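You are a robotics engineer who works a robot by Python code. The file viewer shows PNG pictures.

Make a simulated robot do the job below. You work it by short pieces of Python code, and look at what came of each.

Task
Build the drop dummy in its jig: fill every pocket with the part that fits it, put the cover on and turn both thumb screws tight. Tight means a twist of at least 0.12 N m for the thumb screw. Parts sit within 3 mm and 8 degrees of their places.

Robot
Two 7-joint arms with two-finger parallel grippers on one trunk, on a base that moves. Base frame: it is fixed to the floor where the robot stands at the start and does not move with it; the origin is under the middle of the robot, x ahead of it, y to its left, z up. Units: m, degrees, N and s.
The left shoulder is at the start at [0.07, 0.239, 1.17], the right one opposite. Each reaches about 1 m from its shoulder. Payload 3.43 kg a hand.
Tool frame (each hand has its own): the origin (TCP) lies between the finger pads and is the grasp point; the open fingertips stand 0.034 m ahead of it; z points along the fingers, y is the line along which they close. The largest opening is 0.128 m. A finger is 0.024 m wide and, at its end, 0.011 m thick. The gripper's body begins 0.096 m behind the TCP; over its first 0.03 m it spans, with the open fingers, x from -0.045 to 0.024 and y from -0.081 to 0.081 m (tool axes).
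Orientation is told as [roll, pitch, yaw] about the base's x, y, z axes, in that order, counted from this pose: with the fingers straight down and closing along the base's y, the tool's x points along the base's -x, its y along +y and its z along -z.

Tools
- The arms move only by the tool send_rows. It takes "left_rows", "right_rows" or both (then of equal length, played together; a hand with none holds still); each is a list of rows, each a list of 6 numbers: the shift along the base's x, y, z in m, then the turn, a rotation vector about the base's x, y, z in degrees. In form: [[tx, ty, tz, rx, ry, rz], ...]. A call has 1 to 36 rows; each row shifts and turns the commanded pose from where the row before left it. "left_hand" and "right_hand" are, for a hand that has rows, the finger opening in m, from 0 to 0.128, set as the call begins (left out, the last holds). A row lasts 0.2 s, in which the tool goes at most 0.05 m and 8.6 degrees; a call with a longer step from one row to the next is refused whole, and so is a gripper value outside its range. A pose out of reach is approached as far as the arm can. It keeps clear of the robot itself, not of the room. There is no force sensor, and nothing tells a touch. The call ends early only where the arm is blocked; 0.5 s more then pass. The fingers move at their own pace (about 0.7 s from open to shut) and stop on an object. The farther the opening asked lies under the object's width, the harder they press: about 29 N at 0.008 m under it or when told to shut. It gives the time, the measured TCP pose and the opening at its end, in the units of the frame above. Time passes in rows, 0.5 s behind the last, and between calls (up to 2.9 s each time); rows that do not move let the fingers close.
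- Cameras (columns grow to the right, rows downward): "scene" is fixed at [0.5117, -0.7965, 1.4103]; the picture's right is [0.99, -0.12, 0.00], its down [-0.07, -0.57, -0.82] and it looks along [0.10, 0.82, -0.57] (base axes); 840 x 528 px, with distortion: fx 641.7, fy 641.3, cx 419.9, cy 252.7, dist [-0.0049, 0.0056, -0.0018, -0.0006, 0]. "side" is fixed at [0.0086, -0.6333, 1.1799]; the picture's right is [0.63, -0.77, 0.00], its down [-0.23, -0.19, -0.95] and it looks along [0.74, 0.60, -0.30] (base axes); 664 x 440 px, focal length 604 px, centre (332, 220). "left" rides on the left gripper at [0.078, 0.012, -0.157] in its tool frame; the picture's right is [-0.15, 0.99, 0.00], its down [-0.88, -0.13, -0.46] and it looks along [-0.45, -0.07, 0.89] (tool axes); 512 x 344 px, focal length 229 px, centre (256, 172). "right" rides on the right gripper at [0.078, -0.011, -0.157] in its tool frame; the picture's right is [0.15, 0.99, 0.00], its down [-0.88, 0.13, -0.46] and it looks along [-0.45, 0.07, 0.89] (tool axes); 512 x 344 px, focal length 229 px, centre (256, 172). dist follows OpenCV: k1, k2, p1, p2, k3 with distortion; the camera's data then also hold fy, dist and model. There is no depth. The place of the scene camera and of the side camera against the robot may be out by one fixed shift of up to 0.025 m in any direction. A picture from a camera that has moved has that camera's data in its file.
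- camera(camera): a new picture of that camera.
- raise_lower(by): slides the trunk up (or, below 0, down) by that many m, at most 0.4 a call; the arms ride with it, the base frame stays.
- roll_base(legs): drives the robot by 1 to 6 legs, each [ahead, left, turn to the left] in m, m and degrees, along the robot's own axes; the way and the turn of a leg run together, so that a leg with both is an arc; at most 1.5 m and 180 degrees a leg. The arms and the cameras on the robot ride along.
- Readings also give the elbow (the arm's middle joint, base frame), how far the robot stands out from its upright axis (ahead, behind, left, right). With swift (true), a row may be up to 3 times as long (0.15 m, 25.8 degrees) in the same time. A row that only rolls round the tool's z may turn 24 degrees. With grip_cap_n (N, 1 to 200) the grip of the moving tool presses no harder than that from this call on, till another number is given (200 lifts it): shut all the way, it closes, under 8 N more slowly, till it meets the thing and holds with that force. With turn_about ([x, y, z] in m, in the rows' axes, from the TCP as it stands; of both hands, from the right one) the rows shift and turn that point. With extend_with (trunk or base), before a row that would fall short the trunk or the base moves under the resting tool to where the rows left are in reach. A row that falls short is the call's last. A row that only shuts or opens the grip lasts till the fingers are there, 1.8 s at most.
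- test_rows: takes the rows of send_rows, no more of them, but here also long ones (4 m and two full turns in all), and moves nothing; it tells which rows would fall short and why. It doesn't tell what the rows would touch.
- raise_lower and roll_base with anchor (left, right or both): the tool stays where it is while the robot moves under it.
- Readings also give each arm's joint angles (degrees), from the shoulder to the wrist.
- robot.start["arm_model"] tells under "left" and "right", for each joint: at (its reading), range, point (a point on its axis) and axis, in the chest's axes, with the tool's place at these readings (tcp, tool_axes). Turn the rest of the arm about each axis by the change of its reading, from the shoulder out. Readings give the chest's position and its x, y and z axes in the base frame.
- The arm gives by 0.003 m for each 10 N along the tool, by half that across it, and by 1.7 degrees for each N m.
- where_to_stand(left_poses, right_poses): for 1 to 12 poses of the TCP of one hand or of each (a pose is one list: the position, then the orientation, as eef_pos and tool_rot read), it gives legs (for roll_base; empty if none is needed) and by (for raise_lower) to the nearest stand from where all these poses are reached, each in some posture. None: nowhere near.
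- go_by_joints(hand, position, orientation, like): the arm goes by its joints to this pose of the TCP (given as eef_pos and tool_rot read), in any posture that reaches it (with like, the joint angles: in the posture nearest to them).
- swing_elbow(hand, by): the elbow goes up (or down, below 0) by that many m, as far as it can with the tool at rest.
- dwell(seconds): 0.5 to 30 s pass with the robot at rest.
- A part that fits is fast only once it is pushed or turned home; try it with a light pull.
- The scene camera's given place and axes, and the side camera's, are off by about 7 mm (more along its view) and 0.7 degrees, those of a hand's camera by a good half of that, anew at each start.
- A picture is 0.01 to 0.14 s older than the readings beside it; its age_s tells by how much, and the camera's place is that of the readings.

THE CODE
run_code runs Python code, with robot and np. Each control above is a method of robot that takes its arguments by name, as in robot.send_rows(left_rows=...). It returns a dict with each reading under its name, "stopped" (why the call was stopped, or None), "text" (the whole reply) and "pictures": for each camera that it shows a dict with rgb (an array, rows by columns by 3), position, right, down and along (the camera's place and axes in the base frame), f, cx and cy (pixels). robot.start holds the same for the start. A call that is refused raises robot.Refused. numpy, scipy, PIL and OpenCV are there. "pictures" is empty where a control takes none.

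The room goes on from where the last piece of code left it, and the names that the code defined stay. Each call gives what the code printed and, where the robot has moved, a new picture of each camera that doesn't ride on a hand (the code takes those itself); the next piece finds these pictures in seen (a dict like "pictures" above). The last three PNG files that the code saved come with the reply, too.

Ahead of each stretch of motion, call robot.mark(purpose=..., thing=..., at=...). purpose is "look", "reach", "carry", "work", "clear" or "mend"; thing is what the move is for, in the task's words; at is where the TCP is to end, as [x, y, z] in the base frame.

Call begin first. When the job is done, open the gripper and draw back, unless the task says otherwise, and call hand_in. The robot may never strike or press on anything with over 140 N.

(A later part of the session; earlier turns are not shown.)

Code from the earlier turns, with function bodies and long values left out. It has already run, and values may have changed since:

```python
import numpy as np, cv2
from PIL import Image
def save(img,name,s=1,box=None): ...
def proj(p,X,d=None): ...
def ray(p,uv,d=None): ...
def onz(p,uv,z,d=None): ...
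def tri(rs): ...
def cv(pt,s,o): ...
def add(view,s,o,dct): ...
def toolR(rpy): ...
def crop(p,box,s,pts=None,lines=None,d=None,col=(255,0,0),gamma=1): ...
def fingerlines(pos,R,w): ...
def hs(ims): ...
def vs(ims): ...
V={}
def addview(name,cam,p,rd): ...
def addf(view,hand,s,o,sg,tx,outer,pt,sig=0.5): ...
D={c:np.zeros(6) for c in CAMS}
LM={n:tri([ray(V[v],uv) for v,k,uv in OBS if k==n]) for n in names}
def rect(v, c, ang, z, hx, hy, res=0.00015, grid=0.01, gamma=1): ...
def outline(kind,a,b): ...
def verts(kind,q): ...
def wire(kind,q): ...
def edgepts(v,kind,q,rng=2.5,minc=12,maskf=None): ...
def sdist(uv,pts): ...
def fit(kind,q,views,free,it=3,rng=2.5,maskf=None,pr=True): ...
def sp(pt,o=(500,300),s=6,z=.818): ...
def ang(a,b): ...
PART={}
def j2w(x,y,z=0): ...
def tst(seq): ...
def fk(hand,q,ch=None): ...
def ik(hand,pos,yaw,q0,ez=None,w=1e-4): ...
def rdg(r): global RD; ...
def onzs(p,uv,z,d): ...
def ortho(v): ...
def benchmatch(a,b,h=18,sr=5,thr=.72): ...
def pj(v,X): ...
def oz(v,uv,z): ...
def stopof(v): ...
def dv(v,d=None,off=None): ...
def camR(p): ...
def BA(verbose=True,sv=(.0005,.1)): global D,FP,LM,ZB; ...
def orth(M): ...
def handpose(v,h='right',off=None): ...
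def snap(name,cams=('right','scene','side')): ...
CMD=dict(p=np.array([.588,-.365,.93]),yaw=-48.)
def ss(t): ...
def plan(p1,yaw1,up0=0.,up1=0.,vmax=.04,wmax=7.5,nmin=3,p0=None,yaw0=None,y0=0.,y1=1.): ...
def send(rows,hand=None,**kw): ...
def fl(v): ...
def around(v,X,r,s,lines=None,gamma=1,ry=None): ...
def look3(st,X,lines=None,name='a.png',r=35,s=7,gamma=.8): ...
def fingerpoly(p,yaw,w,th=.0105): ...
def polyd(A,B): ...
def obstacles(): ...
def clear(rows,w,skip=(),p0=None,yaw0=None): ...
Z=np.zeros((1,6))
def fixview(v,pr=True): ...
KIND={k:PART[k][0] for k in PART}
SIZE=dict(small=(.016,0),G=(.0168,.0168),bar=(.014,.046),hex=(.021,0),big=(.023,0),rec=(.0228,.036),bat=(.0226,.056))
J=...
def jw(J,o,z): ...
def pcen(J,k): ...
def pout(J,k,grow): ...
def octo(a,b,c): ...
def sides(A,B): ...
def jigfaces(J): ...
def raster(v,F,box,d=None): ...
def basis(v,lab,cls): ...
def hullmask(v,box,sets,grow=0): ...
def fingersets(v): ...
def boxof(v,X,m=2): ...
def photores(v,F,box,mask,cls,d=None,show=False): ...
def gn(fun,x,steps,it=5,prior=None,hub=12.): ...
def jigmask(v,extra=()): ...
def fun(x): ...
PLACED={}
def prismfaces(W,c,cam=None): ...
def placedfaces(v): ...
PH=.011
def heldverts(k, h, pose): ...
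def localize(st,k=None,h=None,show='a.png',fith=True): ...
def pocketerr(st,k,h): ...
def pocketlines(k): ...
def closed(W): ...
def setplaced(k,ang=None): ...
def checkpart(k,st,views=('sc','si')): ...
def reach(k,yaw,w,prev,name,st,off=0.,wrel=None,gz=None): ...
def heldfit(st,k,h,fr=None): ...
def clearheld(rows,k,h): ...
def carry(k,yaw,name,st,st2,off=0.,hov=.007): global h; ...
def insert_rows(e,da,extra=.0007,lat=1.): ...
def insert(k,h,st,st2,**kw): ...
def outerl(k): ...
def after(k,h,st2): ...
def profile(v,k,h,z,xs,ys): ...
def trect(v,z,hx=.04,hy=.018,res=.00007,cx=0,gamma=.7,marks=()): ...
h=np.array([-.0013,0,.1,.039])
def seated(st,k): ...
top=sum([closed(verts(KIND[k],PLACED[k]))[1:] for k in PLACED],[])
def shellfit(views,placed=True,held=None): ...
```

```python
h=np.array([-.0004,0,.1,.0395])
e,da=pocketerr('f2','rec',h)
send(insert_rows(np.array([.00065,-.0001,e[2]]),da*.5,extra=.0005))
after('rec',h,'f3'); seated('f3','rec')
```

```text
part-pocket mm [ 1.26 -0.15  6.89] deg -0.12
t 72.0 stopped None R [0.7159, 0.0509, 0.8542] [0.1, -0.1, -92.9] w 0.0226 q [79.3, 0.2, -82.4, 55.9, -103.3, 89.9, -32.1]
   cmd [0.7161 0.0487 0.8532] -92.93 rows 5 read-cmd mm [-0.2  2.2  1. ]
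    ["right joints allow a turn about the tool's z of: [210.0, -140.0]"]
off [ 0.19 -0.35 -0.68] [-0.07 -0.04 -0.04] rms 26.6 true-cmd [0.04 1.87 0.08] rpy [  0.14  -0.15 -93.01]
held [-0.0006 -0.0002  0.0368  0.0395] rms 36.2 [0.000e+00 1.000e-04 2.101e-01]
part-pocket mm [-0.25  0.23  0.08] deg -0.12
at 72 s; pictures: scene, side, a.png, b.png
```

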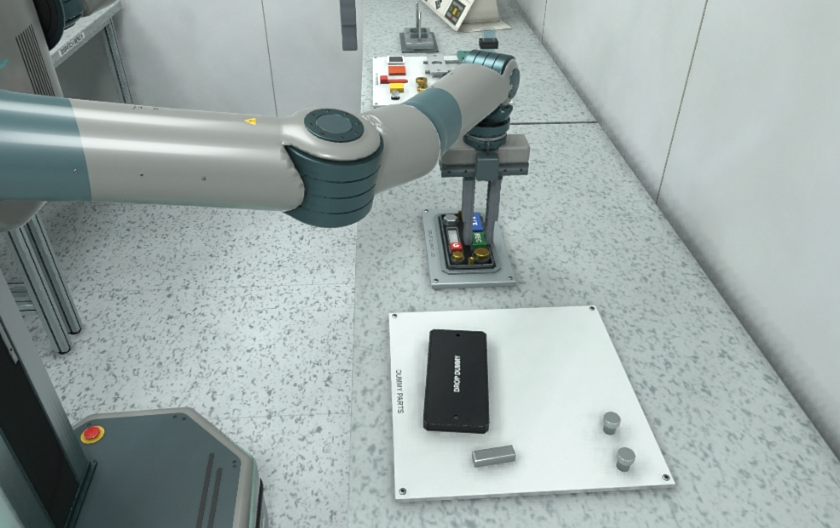

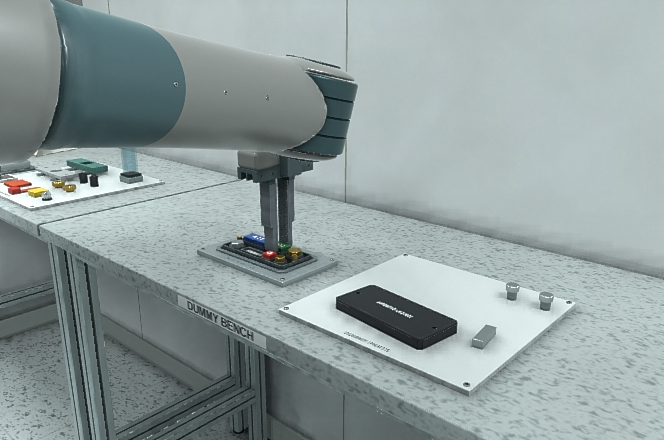

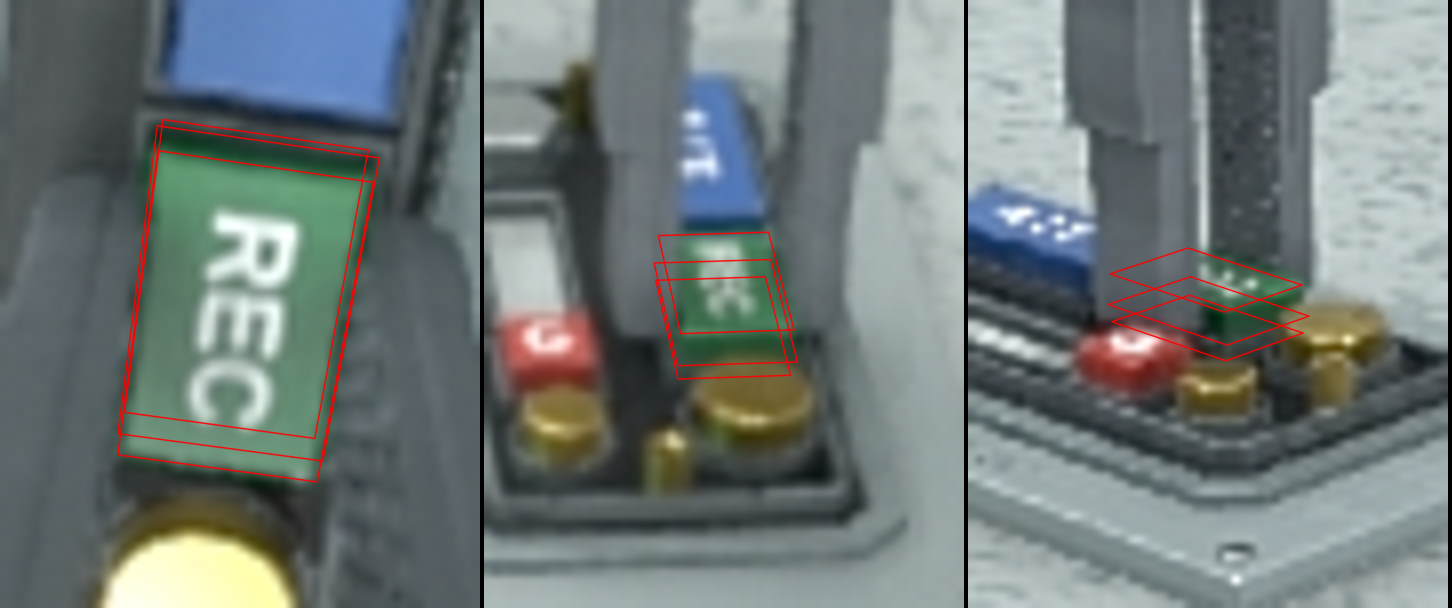

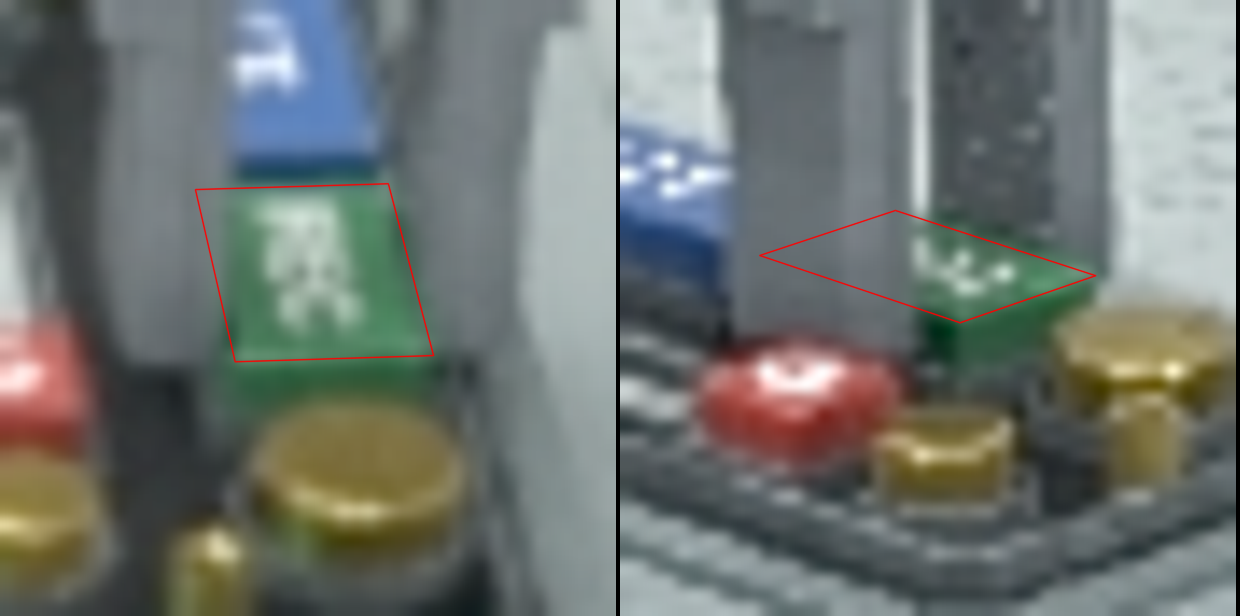

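```python
setplaced('rec'); checkpart('bar','f3')
reach('bar',PART['bar'][1][2]-90,.028,'green REC block','steel bar','g0')
top=sum([closed(verts(KIND[k],PLACED[k]))[1:] for k in PLACED],[])
Image.fromarray(crop(V['g0_si'],(212,225,322,285),12,gamma=.8,lines=top,d=D['side'])).save('b.png')
```

```text
bar shift ['f3_sc', 'f3_si'] [ 0.04 -0.31] -0.11
clear mm {'G': 4.1, 'rec': 2.8, 'bar': 5.8, 'cover': 8.0}
t 72.8 stopped None R [0.7146, 0.0508, 0.8533] [-0.1, -0.2, -92.9] w 0.0278 q [79.3, 0.0, -82.5, 55.6, -103.2, 90.0, -32.3]
   cmd [0.7161 0.0487 0.8532] -92.93 rows 1 read-cmd mm [-1.5  2.1  0.1]
    ["right joints allow a turn about the tool's z of: [210.0, -140.0]"]
t 77.6 stopped None R [0.6563, -0.3615, 0.8481] [0.0, -0.1, -175.1] w 0.0279 q [70.5, 48.2, -72.2, 87.5, -103.0, 92.3, 32.1]
   cmd [ 0.6554 -0.3618  0.8476] -175.42 rows 21 read-cmd mm [0.9 0.3 0.5]
    ["right joints allow a turn about the tool's z of: [140.0, -200.0]"]
at 78 s; pictures: scene, side, a.png, b.png
```

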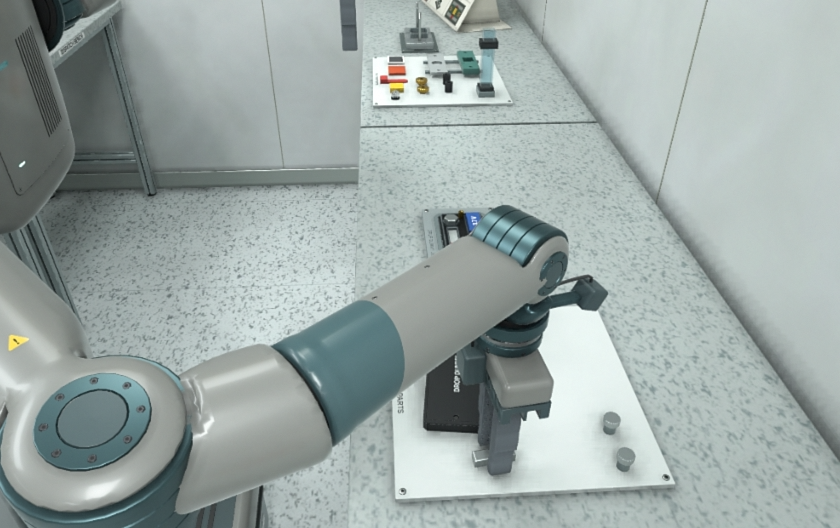

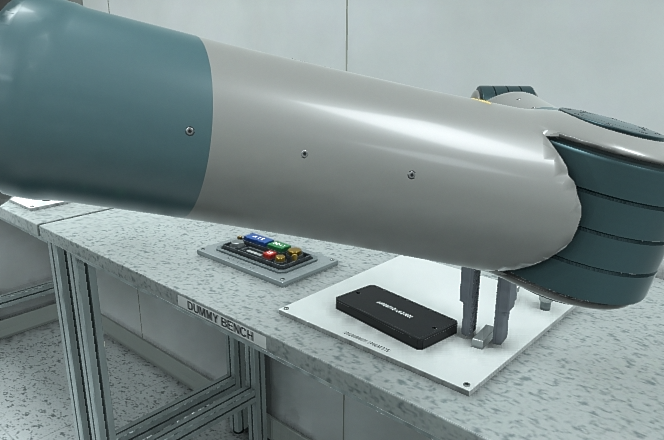

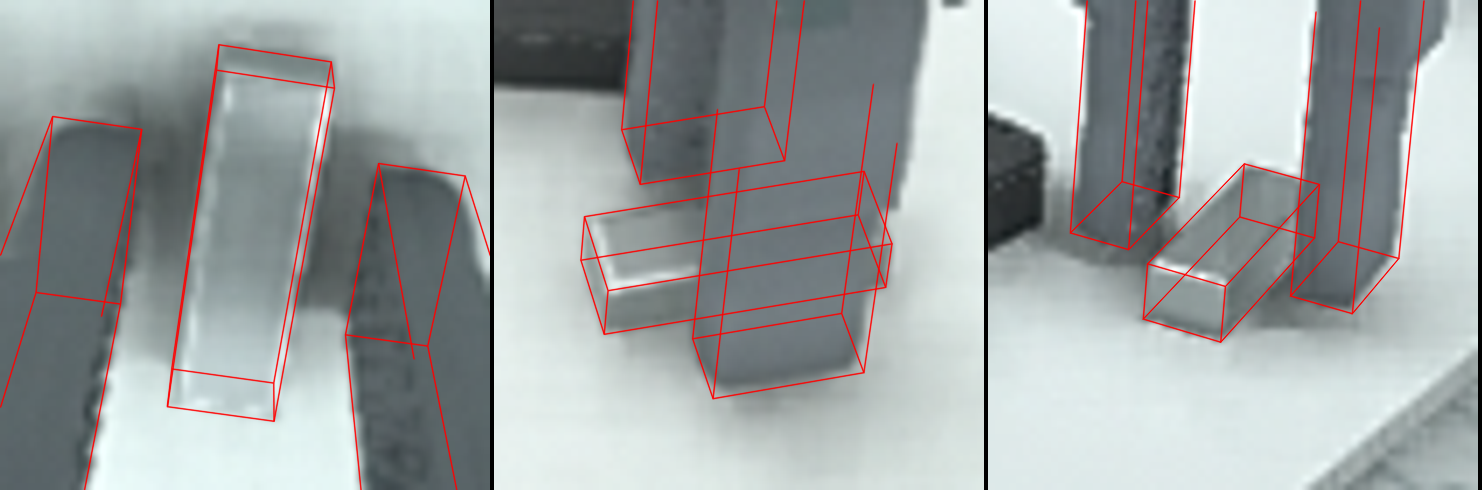

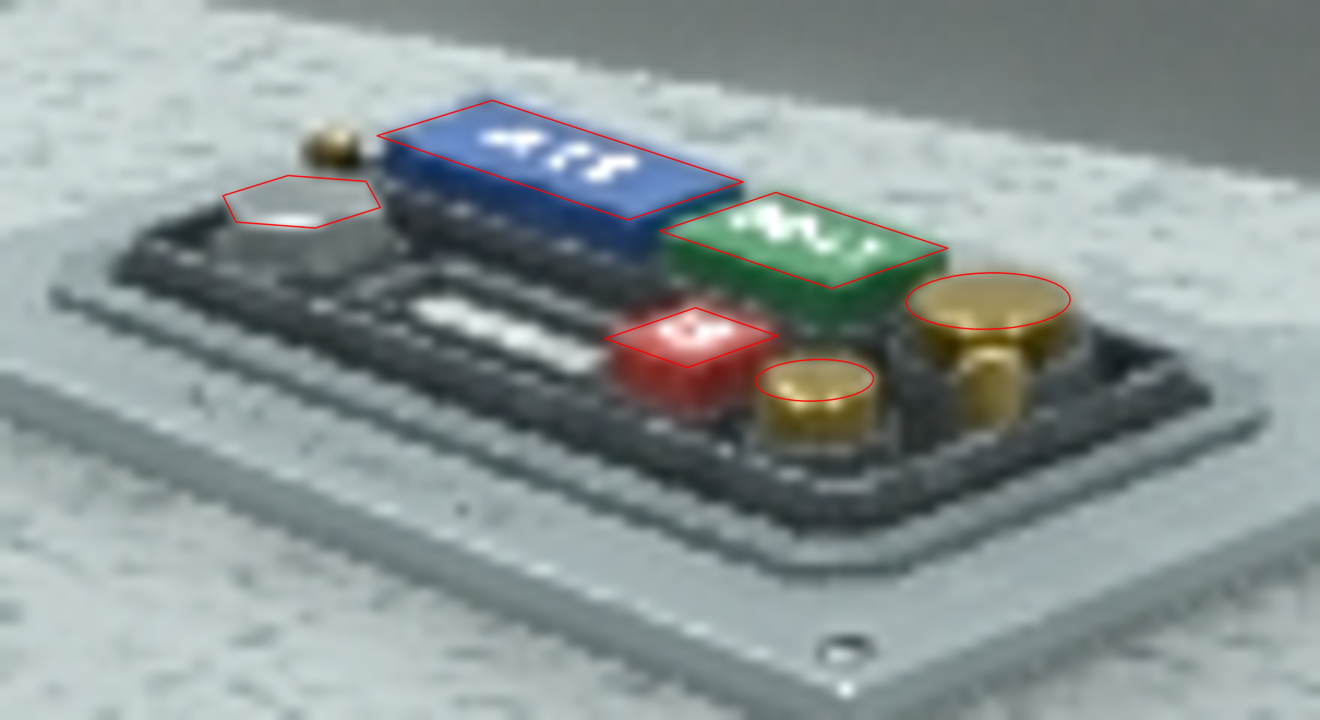

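```python
BIAS=np.array([.0002,.0017,-.0003])
hj=carry('bar',J['ang']-90,'steel bar','g1','g2',off=-.0007)
Image.fromarray(hs([trect(v,h[3]-PH,hx=.033,res=.00006,hy=.013,cx=h[0],marks=(h[0]-.023,h[0]+.023,h[0])) for v in('g1_ri','g2_ri')])).save('b.png')
shellfit(['g2_sc','g2_si'],held=('bar',h))
```

```text
t 78.7 stopped None R [0.6563, -0.3611, 0.848] [0.0, -0.2, -175.5] w 0.0134 q [70.6, 48.1, -72.2, 87.4, -103.0, 92.4, 32.4]
   cmd [ 0.6554 -0.3618  0.8476] -175.42 rows 1 read-cmd mm [0.9 0.7 0.4]
    ["right joints allow a turn about the tool's z of: [140.0, -200.0]"]
held(tray) [-2.000e-04 -1.000e-04 -1.404e-01  3.970e-02] rms 27.4
clear mm {'cover': 11.9, 'bat': 9.1, 'rec': 9.0}
held clear mm {'G': 5.1}
t 83.5 stopped None R [0.6799, 0.0718, 0.8622] [0.0, -0.1, -93.1] w 0.0134 q [78.9, 0.9, -82.0, 64.7, -103.6, 92.0, -24.2]
   cmd [0.6794 0.0714 0.8606] -92.98 rows 22 read-cmd mm [0.5 0.4 1.6]
    ["right joints allow a turn about the tool's z of: [210.0, -140.0]"]
off [-0.44  0.32 -0.69] [-0.01  0.05 -0.03] rms 25.5 true-cmd [-0.13  0.87  0.43] rpy [-5.00e-02 -1.00e-01 -9.31e+01]
held [-0.0006 -0.0004 -0.1158  0.0397] rms 23.6 [0.     0.     0.0967]
part-pocket mm [-0.46 -0.89  7.73] deg 0.03
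part-pocket mm [-0.79 -1.35  7.73] deg 0.0
['g2_sc', 'g2_si'] shell shift mm [0.47 0.09] deg 0.16
at 84 s; pictures: scene, side, a.png, b.png
```

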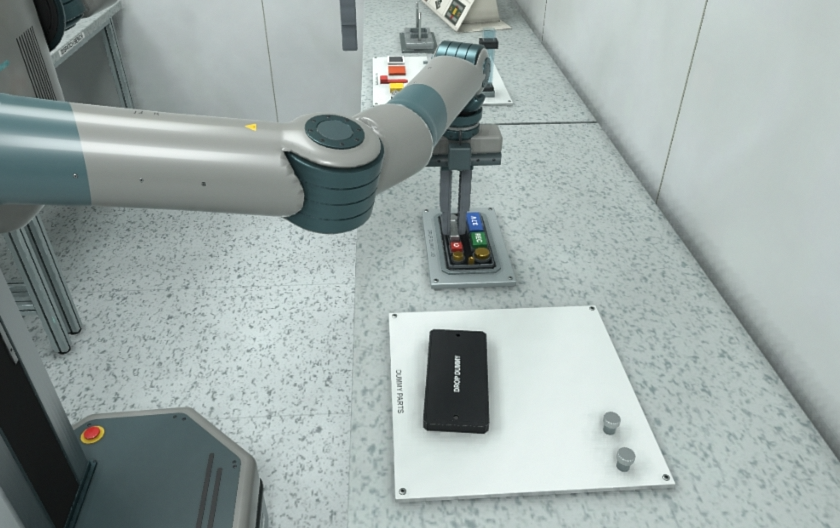

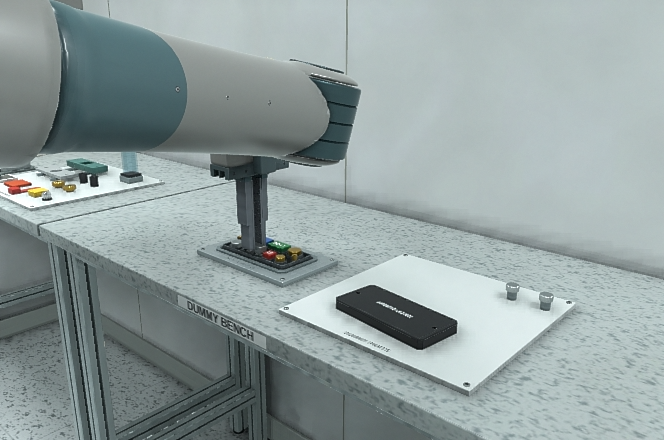

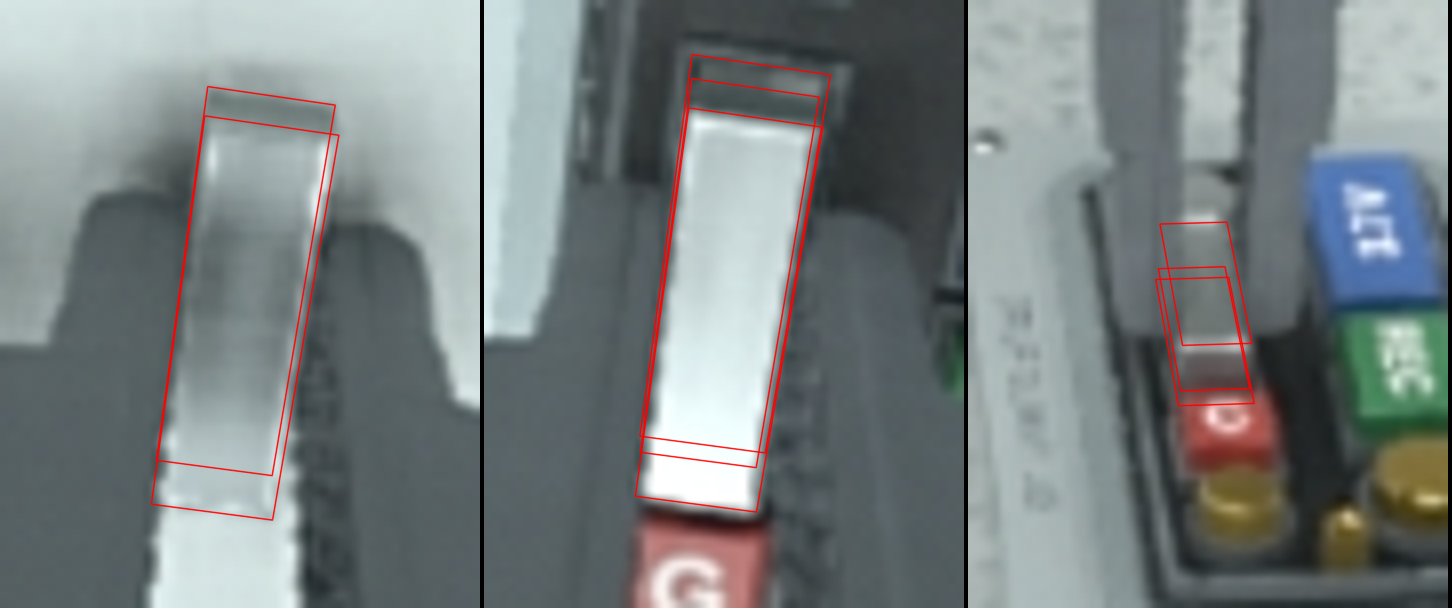

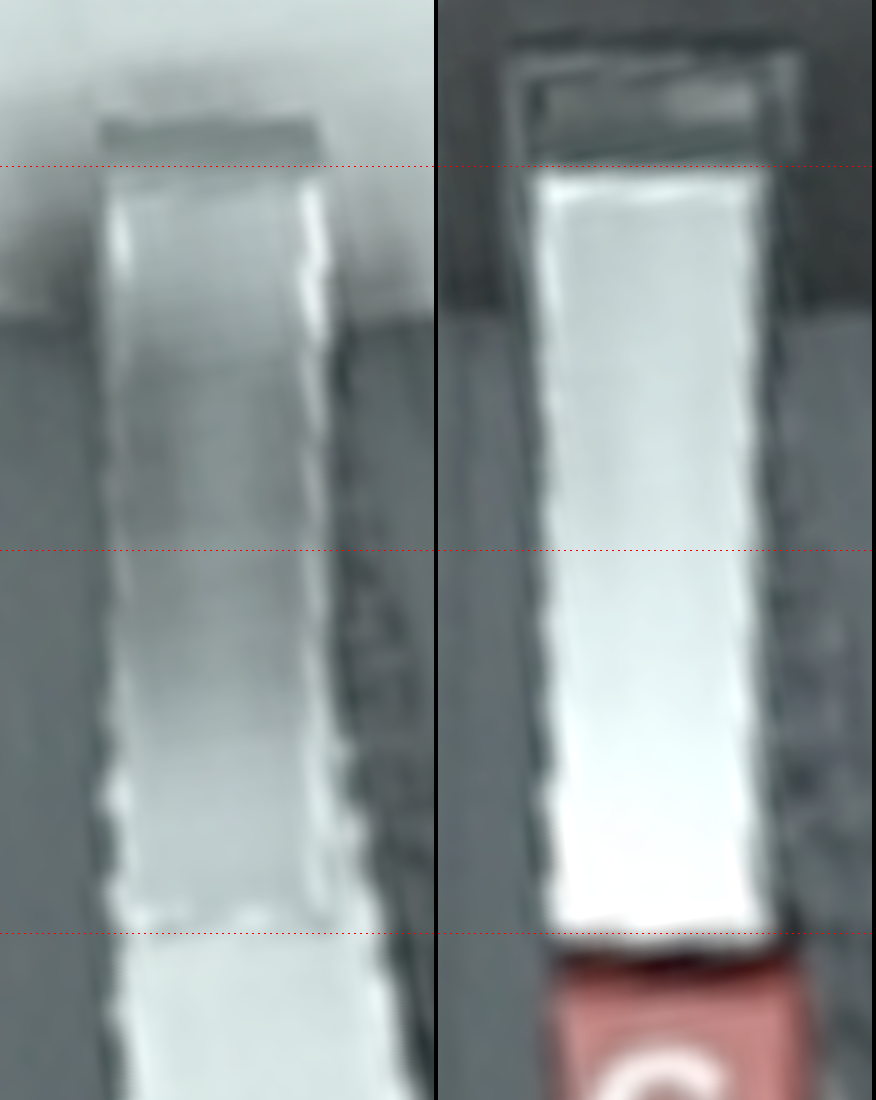

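```python
h=np.array([-.0007,-.0001,-.1,.0397])
e,da=pocketerr('g2','bar',h)
send(insert_rows(np.array([-.00055,-.0011,e[2]]),0,extra=.0005))
after('bar',h,'g3'); seated('g3','bar')
```

```text
part-pocket mm [-0.5  -1.42  7.71] deg -0.01
t 84.7 stopped None R [0.6798, 0.0746, 0.8537] [0.0, -0.1, -93.3] w 0.0134 q [78.4, 0.6, -82.3, 63.9, -104.0, 91.5, -24.5]
   cmd [0.68   0.0725 0.8524] -92.98 rows 5 read-cmd mm [-0.2  2.1  1.3]
    ["right joints allow a turn about the tool's z of: [210.0, -140.0]"]
off [ 0.06 -0.65 -0.37] [-0.01  0.02 -0.03] rms 23.0 true-cmd [-0.13  1.29  0.81] rpy [ -0.    -0.15 -93.26]
held [-0.0006 -0.0005  0.2155  0.0397] rms 24.0 [0.     0.     0.0966]
part-pocket mm [ 0.08  0.06 -0.12] deg -0.18
at 85 s; pictures: scene, side, a.png, b.png
```

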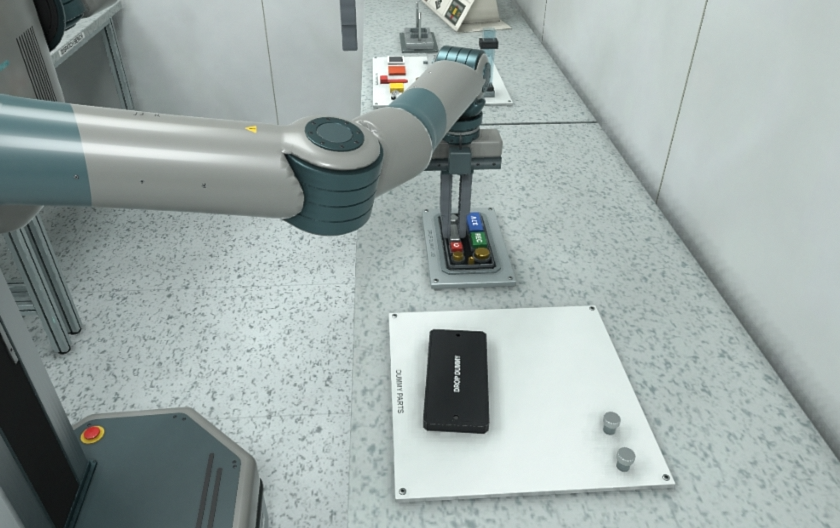

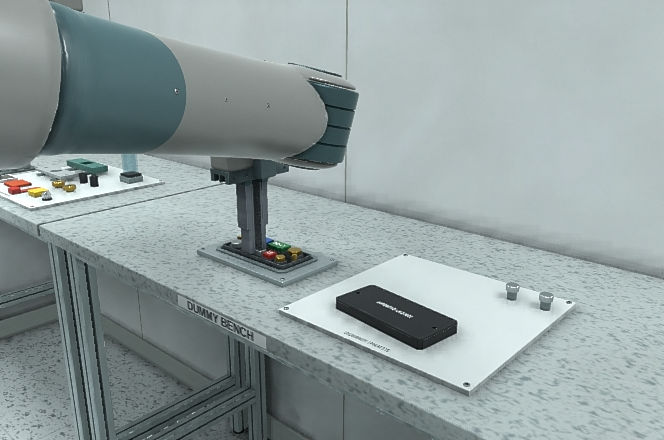

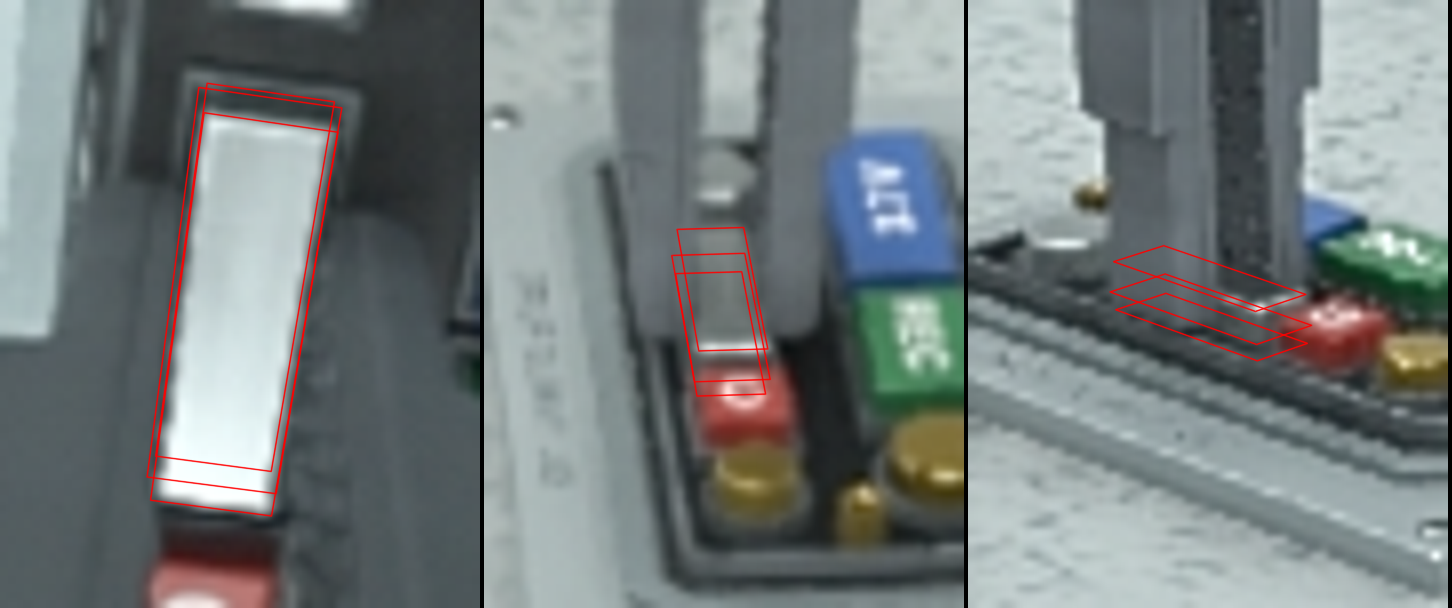

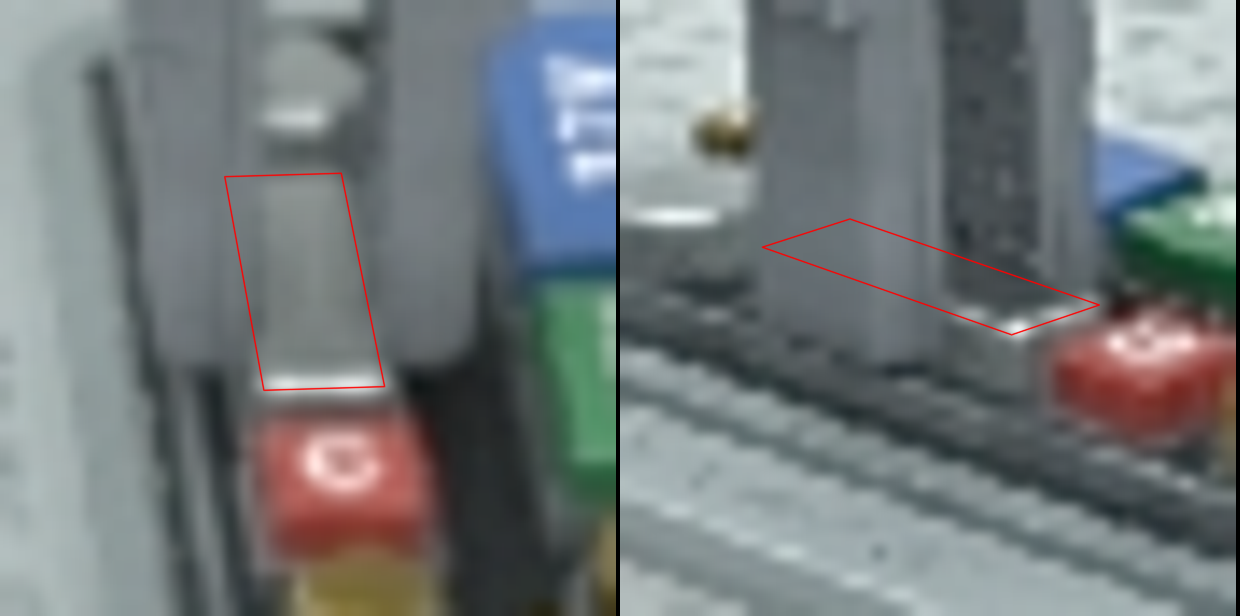

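```python
setplaced('bar'); checkpart('cover','g3')
reach('cover',PART['cover'][1][2]-90,.092,'steel bar','cover','h0',wrel=.021,gz=.8463)
top=sum([closed(verts(KIND[k],PLACED[k]))[1:] for k in PLACED],[])
Image.fromarray(crop(V['h0_si'],(212,225,322,285),12,gamma=.8,lines=top,d=D['side'])).save('b.png')
Image.fromarray(crop(V['h0_ri'],(100,0,412,260),4,gamma=.7,lines=wire(*PART['cover']),d=dv('h0_ri'))).save('a.png')
```

```text
cover shift ['g3_sc', 'g3_si'] [ 0.09 -0.37] 0.02
clear mm {'bat': 4.8, 'rec': 4.7, 'bar': 3.6}
clear mm {'bat': 10.3, 'rec': 10.3, 'cover': 8.6}
t 86.9 stopped None R [0.6784, 0.0733, 0.866] [0.0, -0.3, -93.1] w 0.0215 q [79.4, 0.7, -82.0, 64.4, -103.3, 92.4, -24.1]
   cmd [0.68   0.0725 0.8664] -92.98 rows 4 read-cmd mm [-1.6  0.8 -0.4]
    ["right joints allow a turn about the tool's z of: [210.0, -140.0]"]
t 89.9 stopped None R [0.6335, -0.2416, 0.8456] [-0.3, 0.0, -100.2] w 0.0915 q [73.2, 40.5, -78.3, 95.5, -102.6, 91.7, -26.3]
   cmd [ 0.6342 -0.2414  0.8463] -100.23 rows 12 read-cmd mm [-0.7 -0.2 -0.7]
    ["right joints allow a turn about the tool's z of: [210.0, -140.0]"]
at 90 s; pictures: scene, side, b.png, a.png
```

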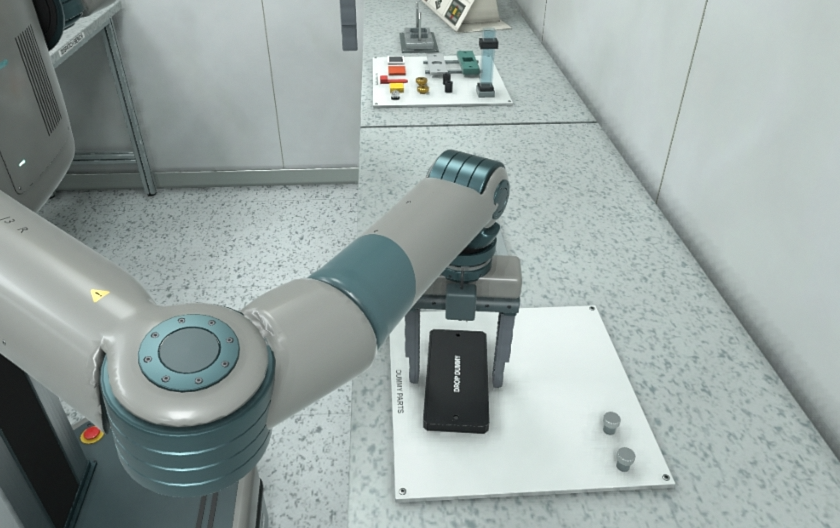

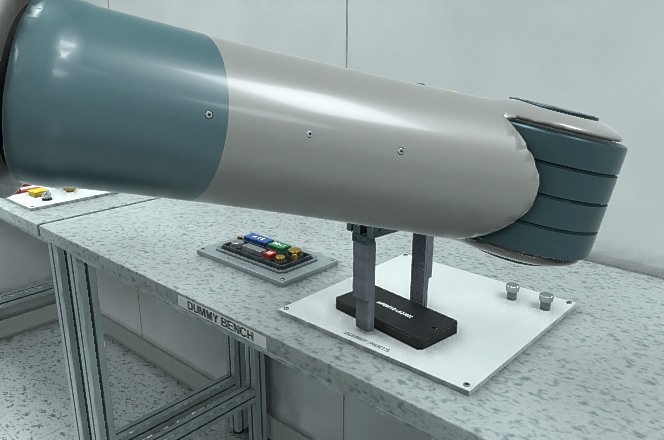

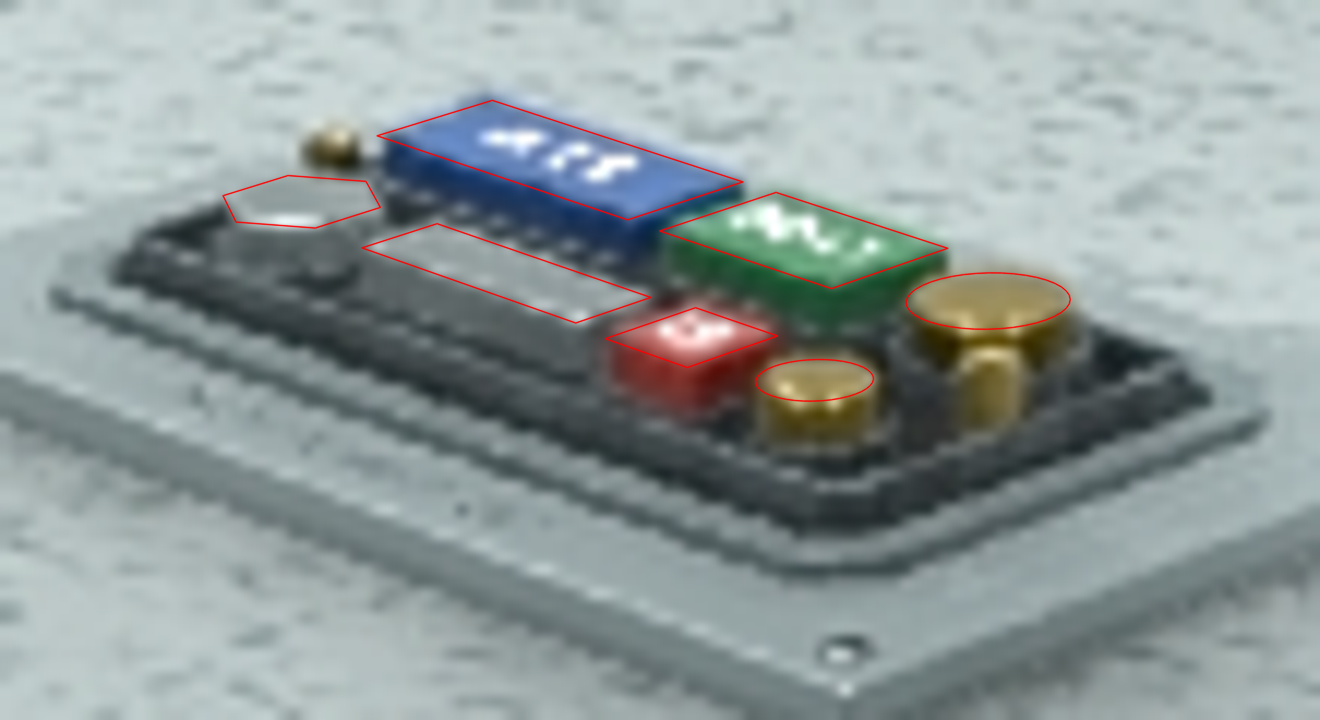

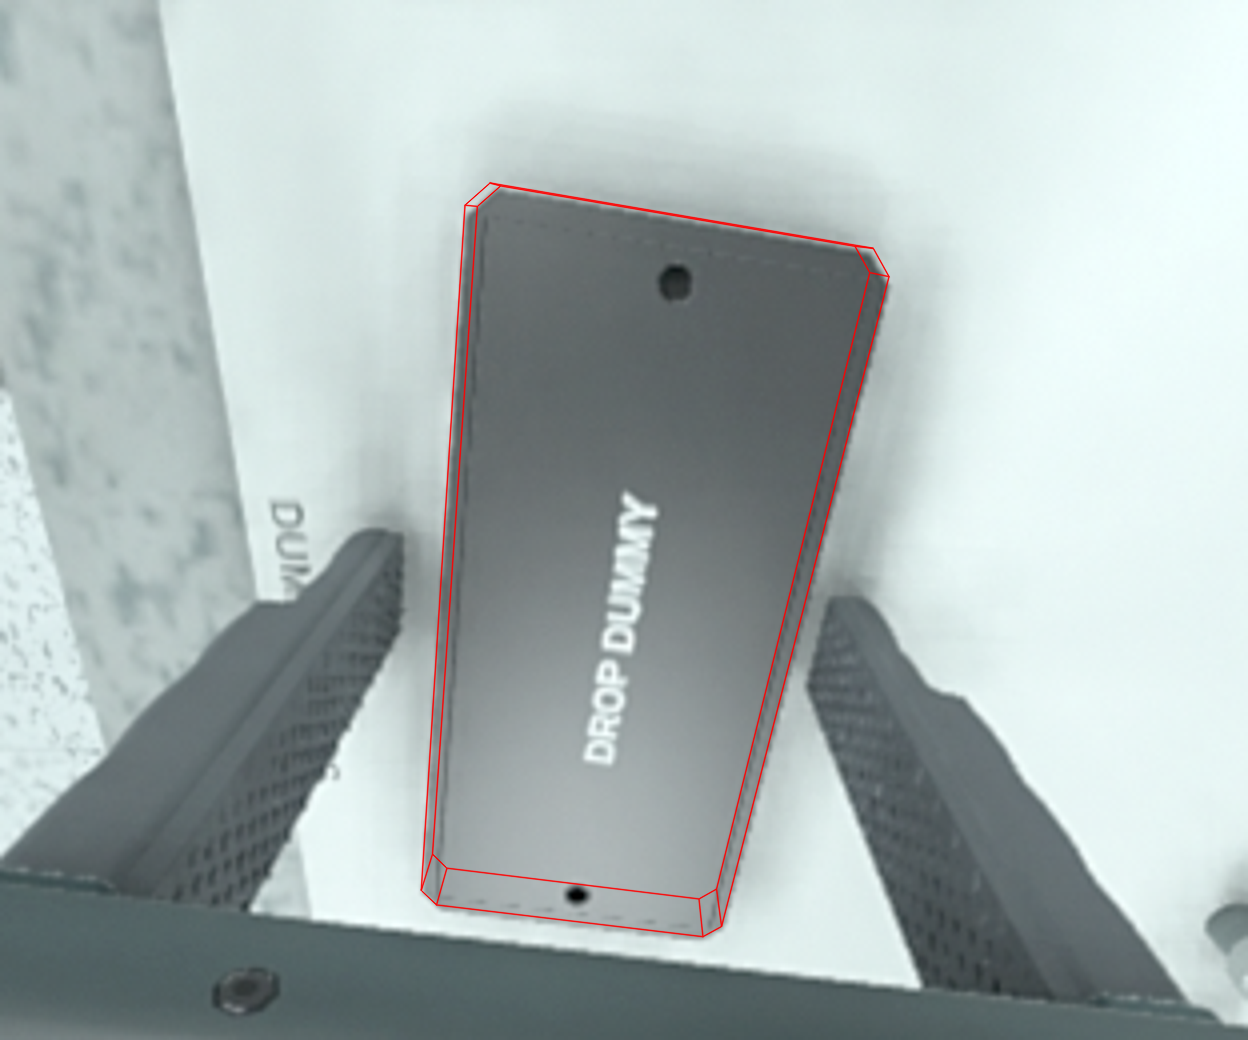

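```python
robot.mark(purpose='reach',thing='cover',at=CMD['p'].round(4).tolist())
r=send(Z,0,grip_cap_n=20); snap('h1')
def blob(v,X,rad=7,dark=True):
    u=pj(v,X)[0]; x0,y0=int(u[0])-rad,int(u[1])-rad; I=V[v]['rgb'][y0:y0+2*rad+1,x0:x0+2*rad+1].astype(float).mean(2)
    bg=np.median(np.r_[I[0],I[-1],I[:,0],I[:,-1]]); w=np.clip((bg-I)/(bg-I.min())-.2,0,.45); gy,gx=np.mgrid[:2*rad+1,:2*rad+1]
    return np.array([x0+.5+(w*gx).sum()/w.sum(),y0+.5+(w*gy).sum()/w.sum()])
def tool_at(v,uv,z):
    pos,R=handpose(v); c,d=ray(V[v],uv,dv(v)); c=R.T@(c-pos); d=R.T@d; return c+d*(z-c[2])/d[2]
pos,R=handpose('h1_ri'); zt=pos[2]-.8223
A=tool_at('h1_ri',blob('h1_ri',LM['hP']),zt); B=tool_at('h1_ri',blob('h1_ri',LM['hM'],5),zt)
print(zt,A.round(4),B.round(4),np.linalg.norm(A-B))
for z in(zt-.001,zt+.001): print(z,np.linalg.norm(tool_at('h1_ri',blob('h1_ri',LM['hP']),z)-tool_at('h1_ri',blob('h1_ri',LM['hM'],5),z)))
KIND['cover']='oct'; SIZE['cover']=(.076,.160)
hc=np.array([(A[0]+B[0])/2,(A[1]+B[1])/2,np.degrees(np.arctan2(A[1]-B[1],A[0]-B[0])),pos[2]-.8078]); print(hc)
if abs(r['right_width']-.076)<.003:
    yaw=J['ang']-90+hc[2]+.08
    BIAS=np.array([0,.001,0])
    t=np.array([J['cx']+.0002,J['cy'],.8135])-toolR([0,0,yaw])@[hc[0],hc[1],hc[3]]-BIAS
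    rr=plan(t+[0,0,.0085],yaw,up0=.07,up1=.085,vmax=.032)
    p=CMD['p']+np.cumsum(rr[:,:3],0); print((p-t).round(4))
    print(clearheld(rr[:-2],'cover',hc))
```

```text
t 90.6 stopped None R [0.6334, -0.2413, 0.8456] [-0.3, 0.0, -100.2] w 0.0753 q [73.2, 40.4, -78.3, 95.5, -102.6, 91.8, -26.3]
   cmd [ 0.6342 -0.2414  0.8463] -100.23 rows 1 read-cmd mm [-0.8  0.1 -0.7]
    ["right joints allow a turn about the tool's z of: [210.0, -140.0]"]
0.02315824955937884 [ 0.069  -0.0002  0.0232] [-0.0714  0.      0.0232] 0.14043074941105912
0.02215824955937884 0.13964416846025737
0.02415824955937884 0.14121733036186085
[-0.00122108 -0.00010837 -0.10411491  0.03765825]
[[-6.410e-02 -3.053e-01 -0.000e+00]
 [-6.370e-02 -3.034e-01  1.310e-02]
 [-6.100e-02 -2.906e-01  3.000e-02]
 [-5.570e-02 -2.656e-01  4.320e-02]
 [-4.990e-02 -2.378e-01  5.180e-02]
 [-4.390e-02 -2.094e-01  5.780e-02]
 [-3.790e-02 -1.806e-01  6.210e-02]
 [-3.180e-02 -1.517e-01  6.490e-02]
 [-2.580e-02 -1.227e-01  6.630e-02]
 [-1.970e-02 -9.370e-02  6.610e-02]
 [-1.360e-02 -6.480e-02  6.380e-02]
 [-7.600e-03 -3.640e-02  5.800e-02]
 [-2.400e-03 -1.140e-02  4.510e-02]
 [-2.000e-04 -1.200e-03  2.660e-02]
 [-0.000e+00 -0.000e+00  1.330e-02]
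 [ 0.000e+00  0.000e+00  8.500e-03]]
held clear mm {}
0.014307821744618088
at 91 s; pictures: scene, side
```

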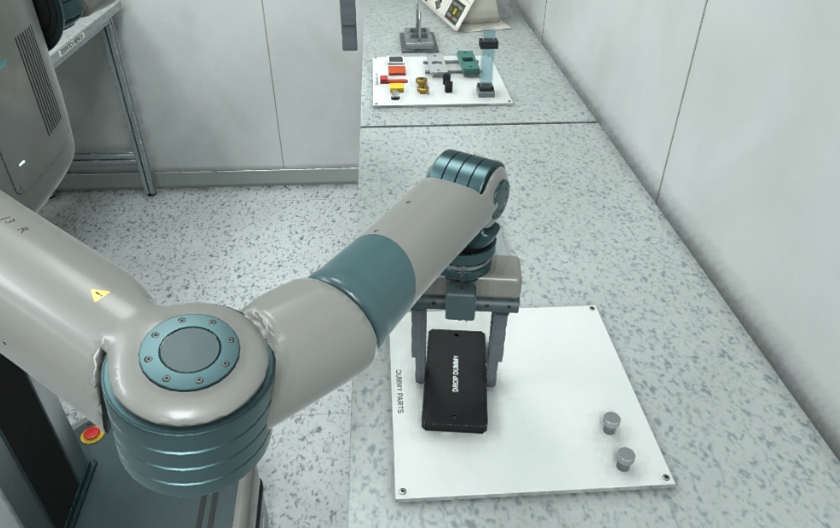

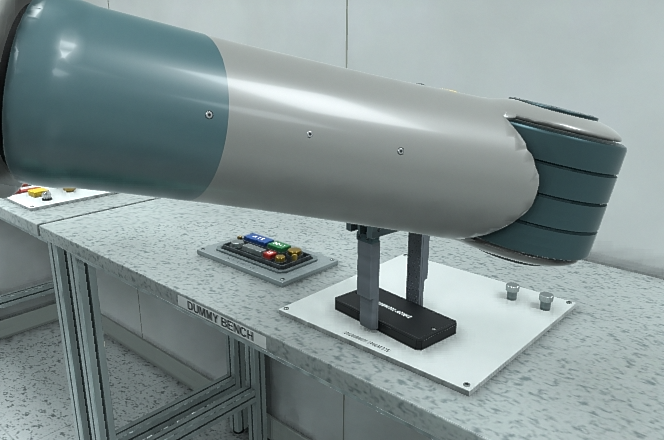

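```python
rr=plan(t+[0,0,.022],yaw,up0=.07,up1=.06,vmax=.032)
rr=np.r_[rr,[[0,0,-.005,0,0,0],[0,0,-.005,0,0,0],[0,0,-.0035,0,0,0]]]
# even out the joint between the arc and the straight descent
rr[-4,2]-=.002; rr[-3,2]+=.001; rr[-2,2]+=.001
print(rr[-7:,:3].round(4))
robot.mark(purpose='carry',thing='cover',at=t.round(4).tolist())
send(rr); snap('h2')
benchmatch('scene','h2_ri'); benchmatch('a4_ri','h2_ri')
Image.fromarray(crop(V['h2_ri'],(100,0,412,260),4,gamma=.7)).save('a.png')
Image.fromarray(hs([crop(V['h2_sc'],(420,190,520,290),7,gamma=.7),crop(V['h2_si'],(205,210,330,290),7,gamma=.7)])).save('b.png')
```

```text
[[ 0.0061  0.0289 -0.0063]
 [ 0.0041  0.0193 -0.0126]
 [ 0.0008  0.004  -0.0138]
 [ 0.      0.0001 -0.0073]
 [ 0.      0.     -0.004 ]
 [ 0.      0.     -0.004 ]
 [ 0.      0.     -0.0035]]
t 94.7 stopped None R [0.6967, 0.0657, 0.8594] [0.2, 0.2, -93.0] w 0.0752 q [79.0, 0.4, -81.8, 60.5, -103.8, 91.1, -28.0]
   cmd [0.6983 0.064  0.8597] -93.01 rows 18 read-cmd mm [-1.6  1.7 -0.3]
    ["right joints allow a turn about the tool's z of: [220.0, -140.0]"]
scene h2_ri 58 [-0.8   1.06] [0.08 0.09]
a4_ri h2_ri 25 [-0.79  0.94] [0.03 0.04]
at 95 s; pictures: scene, side, a.png, b.png
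```

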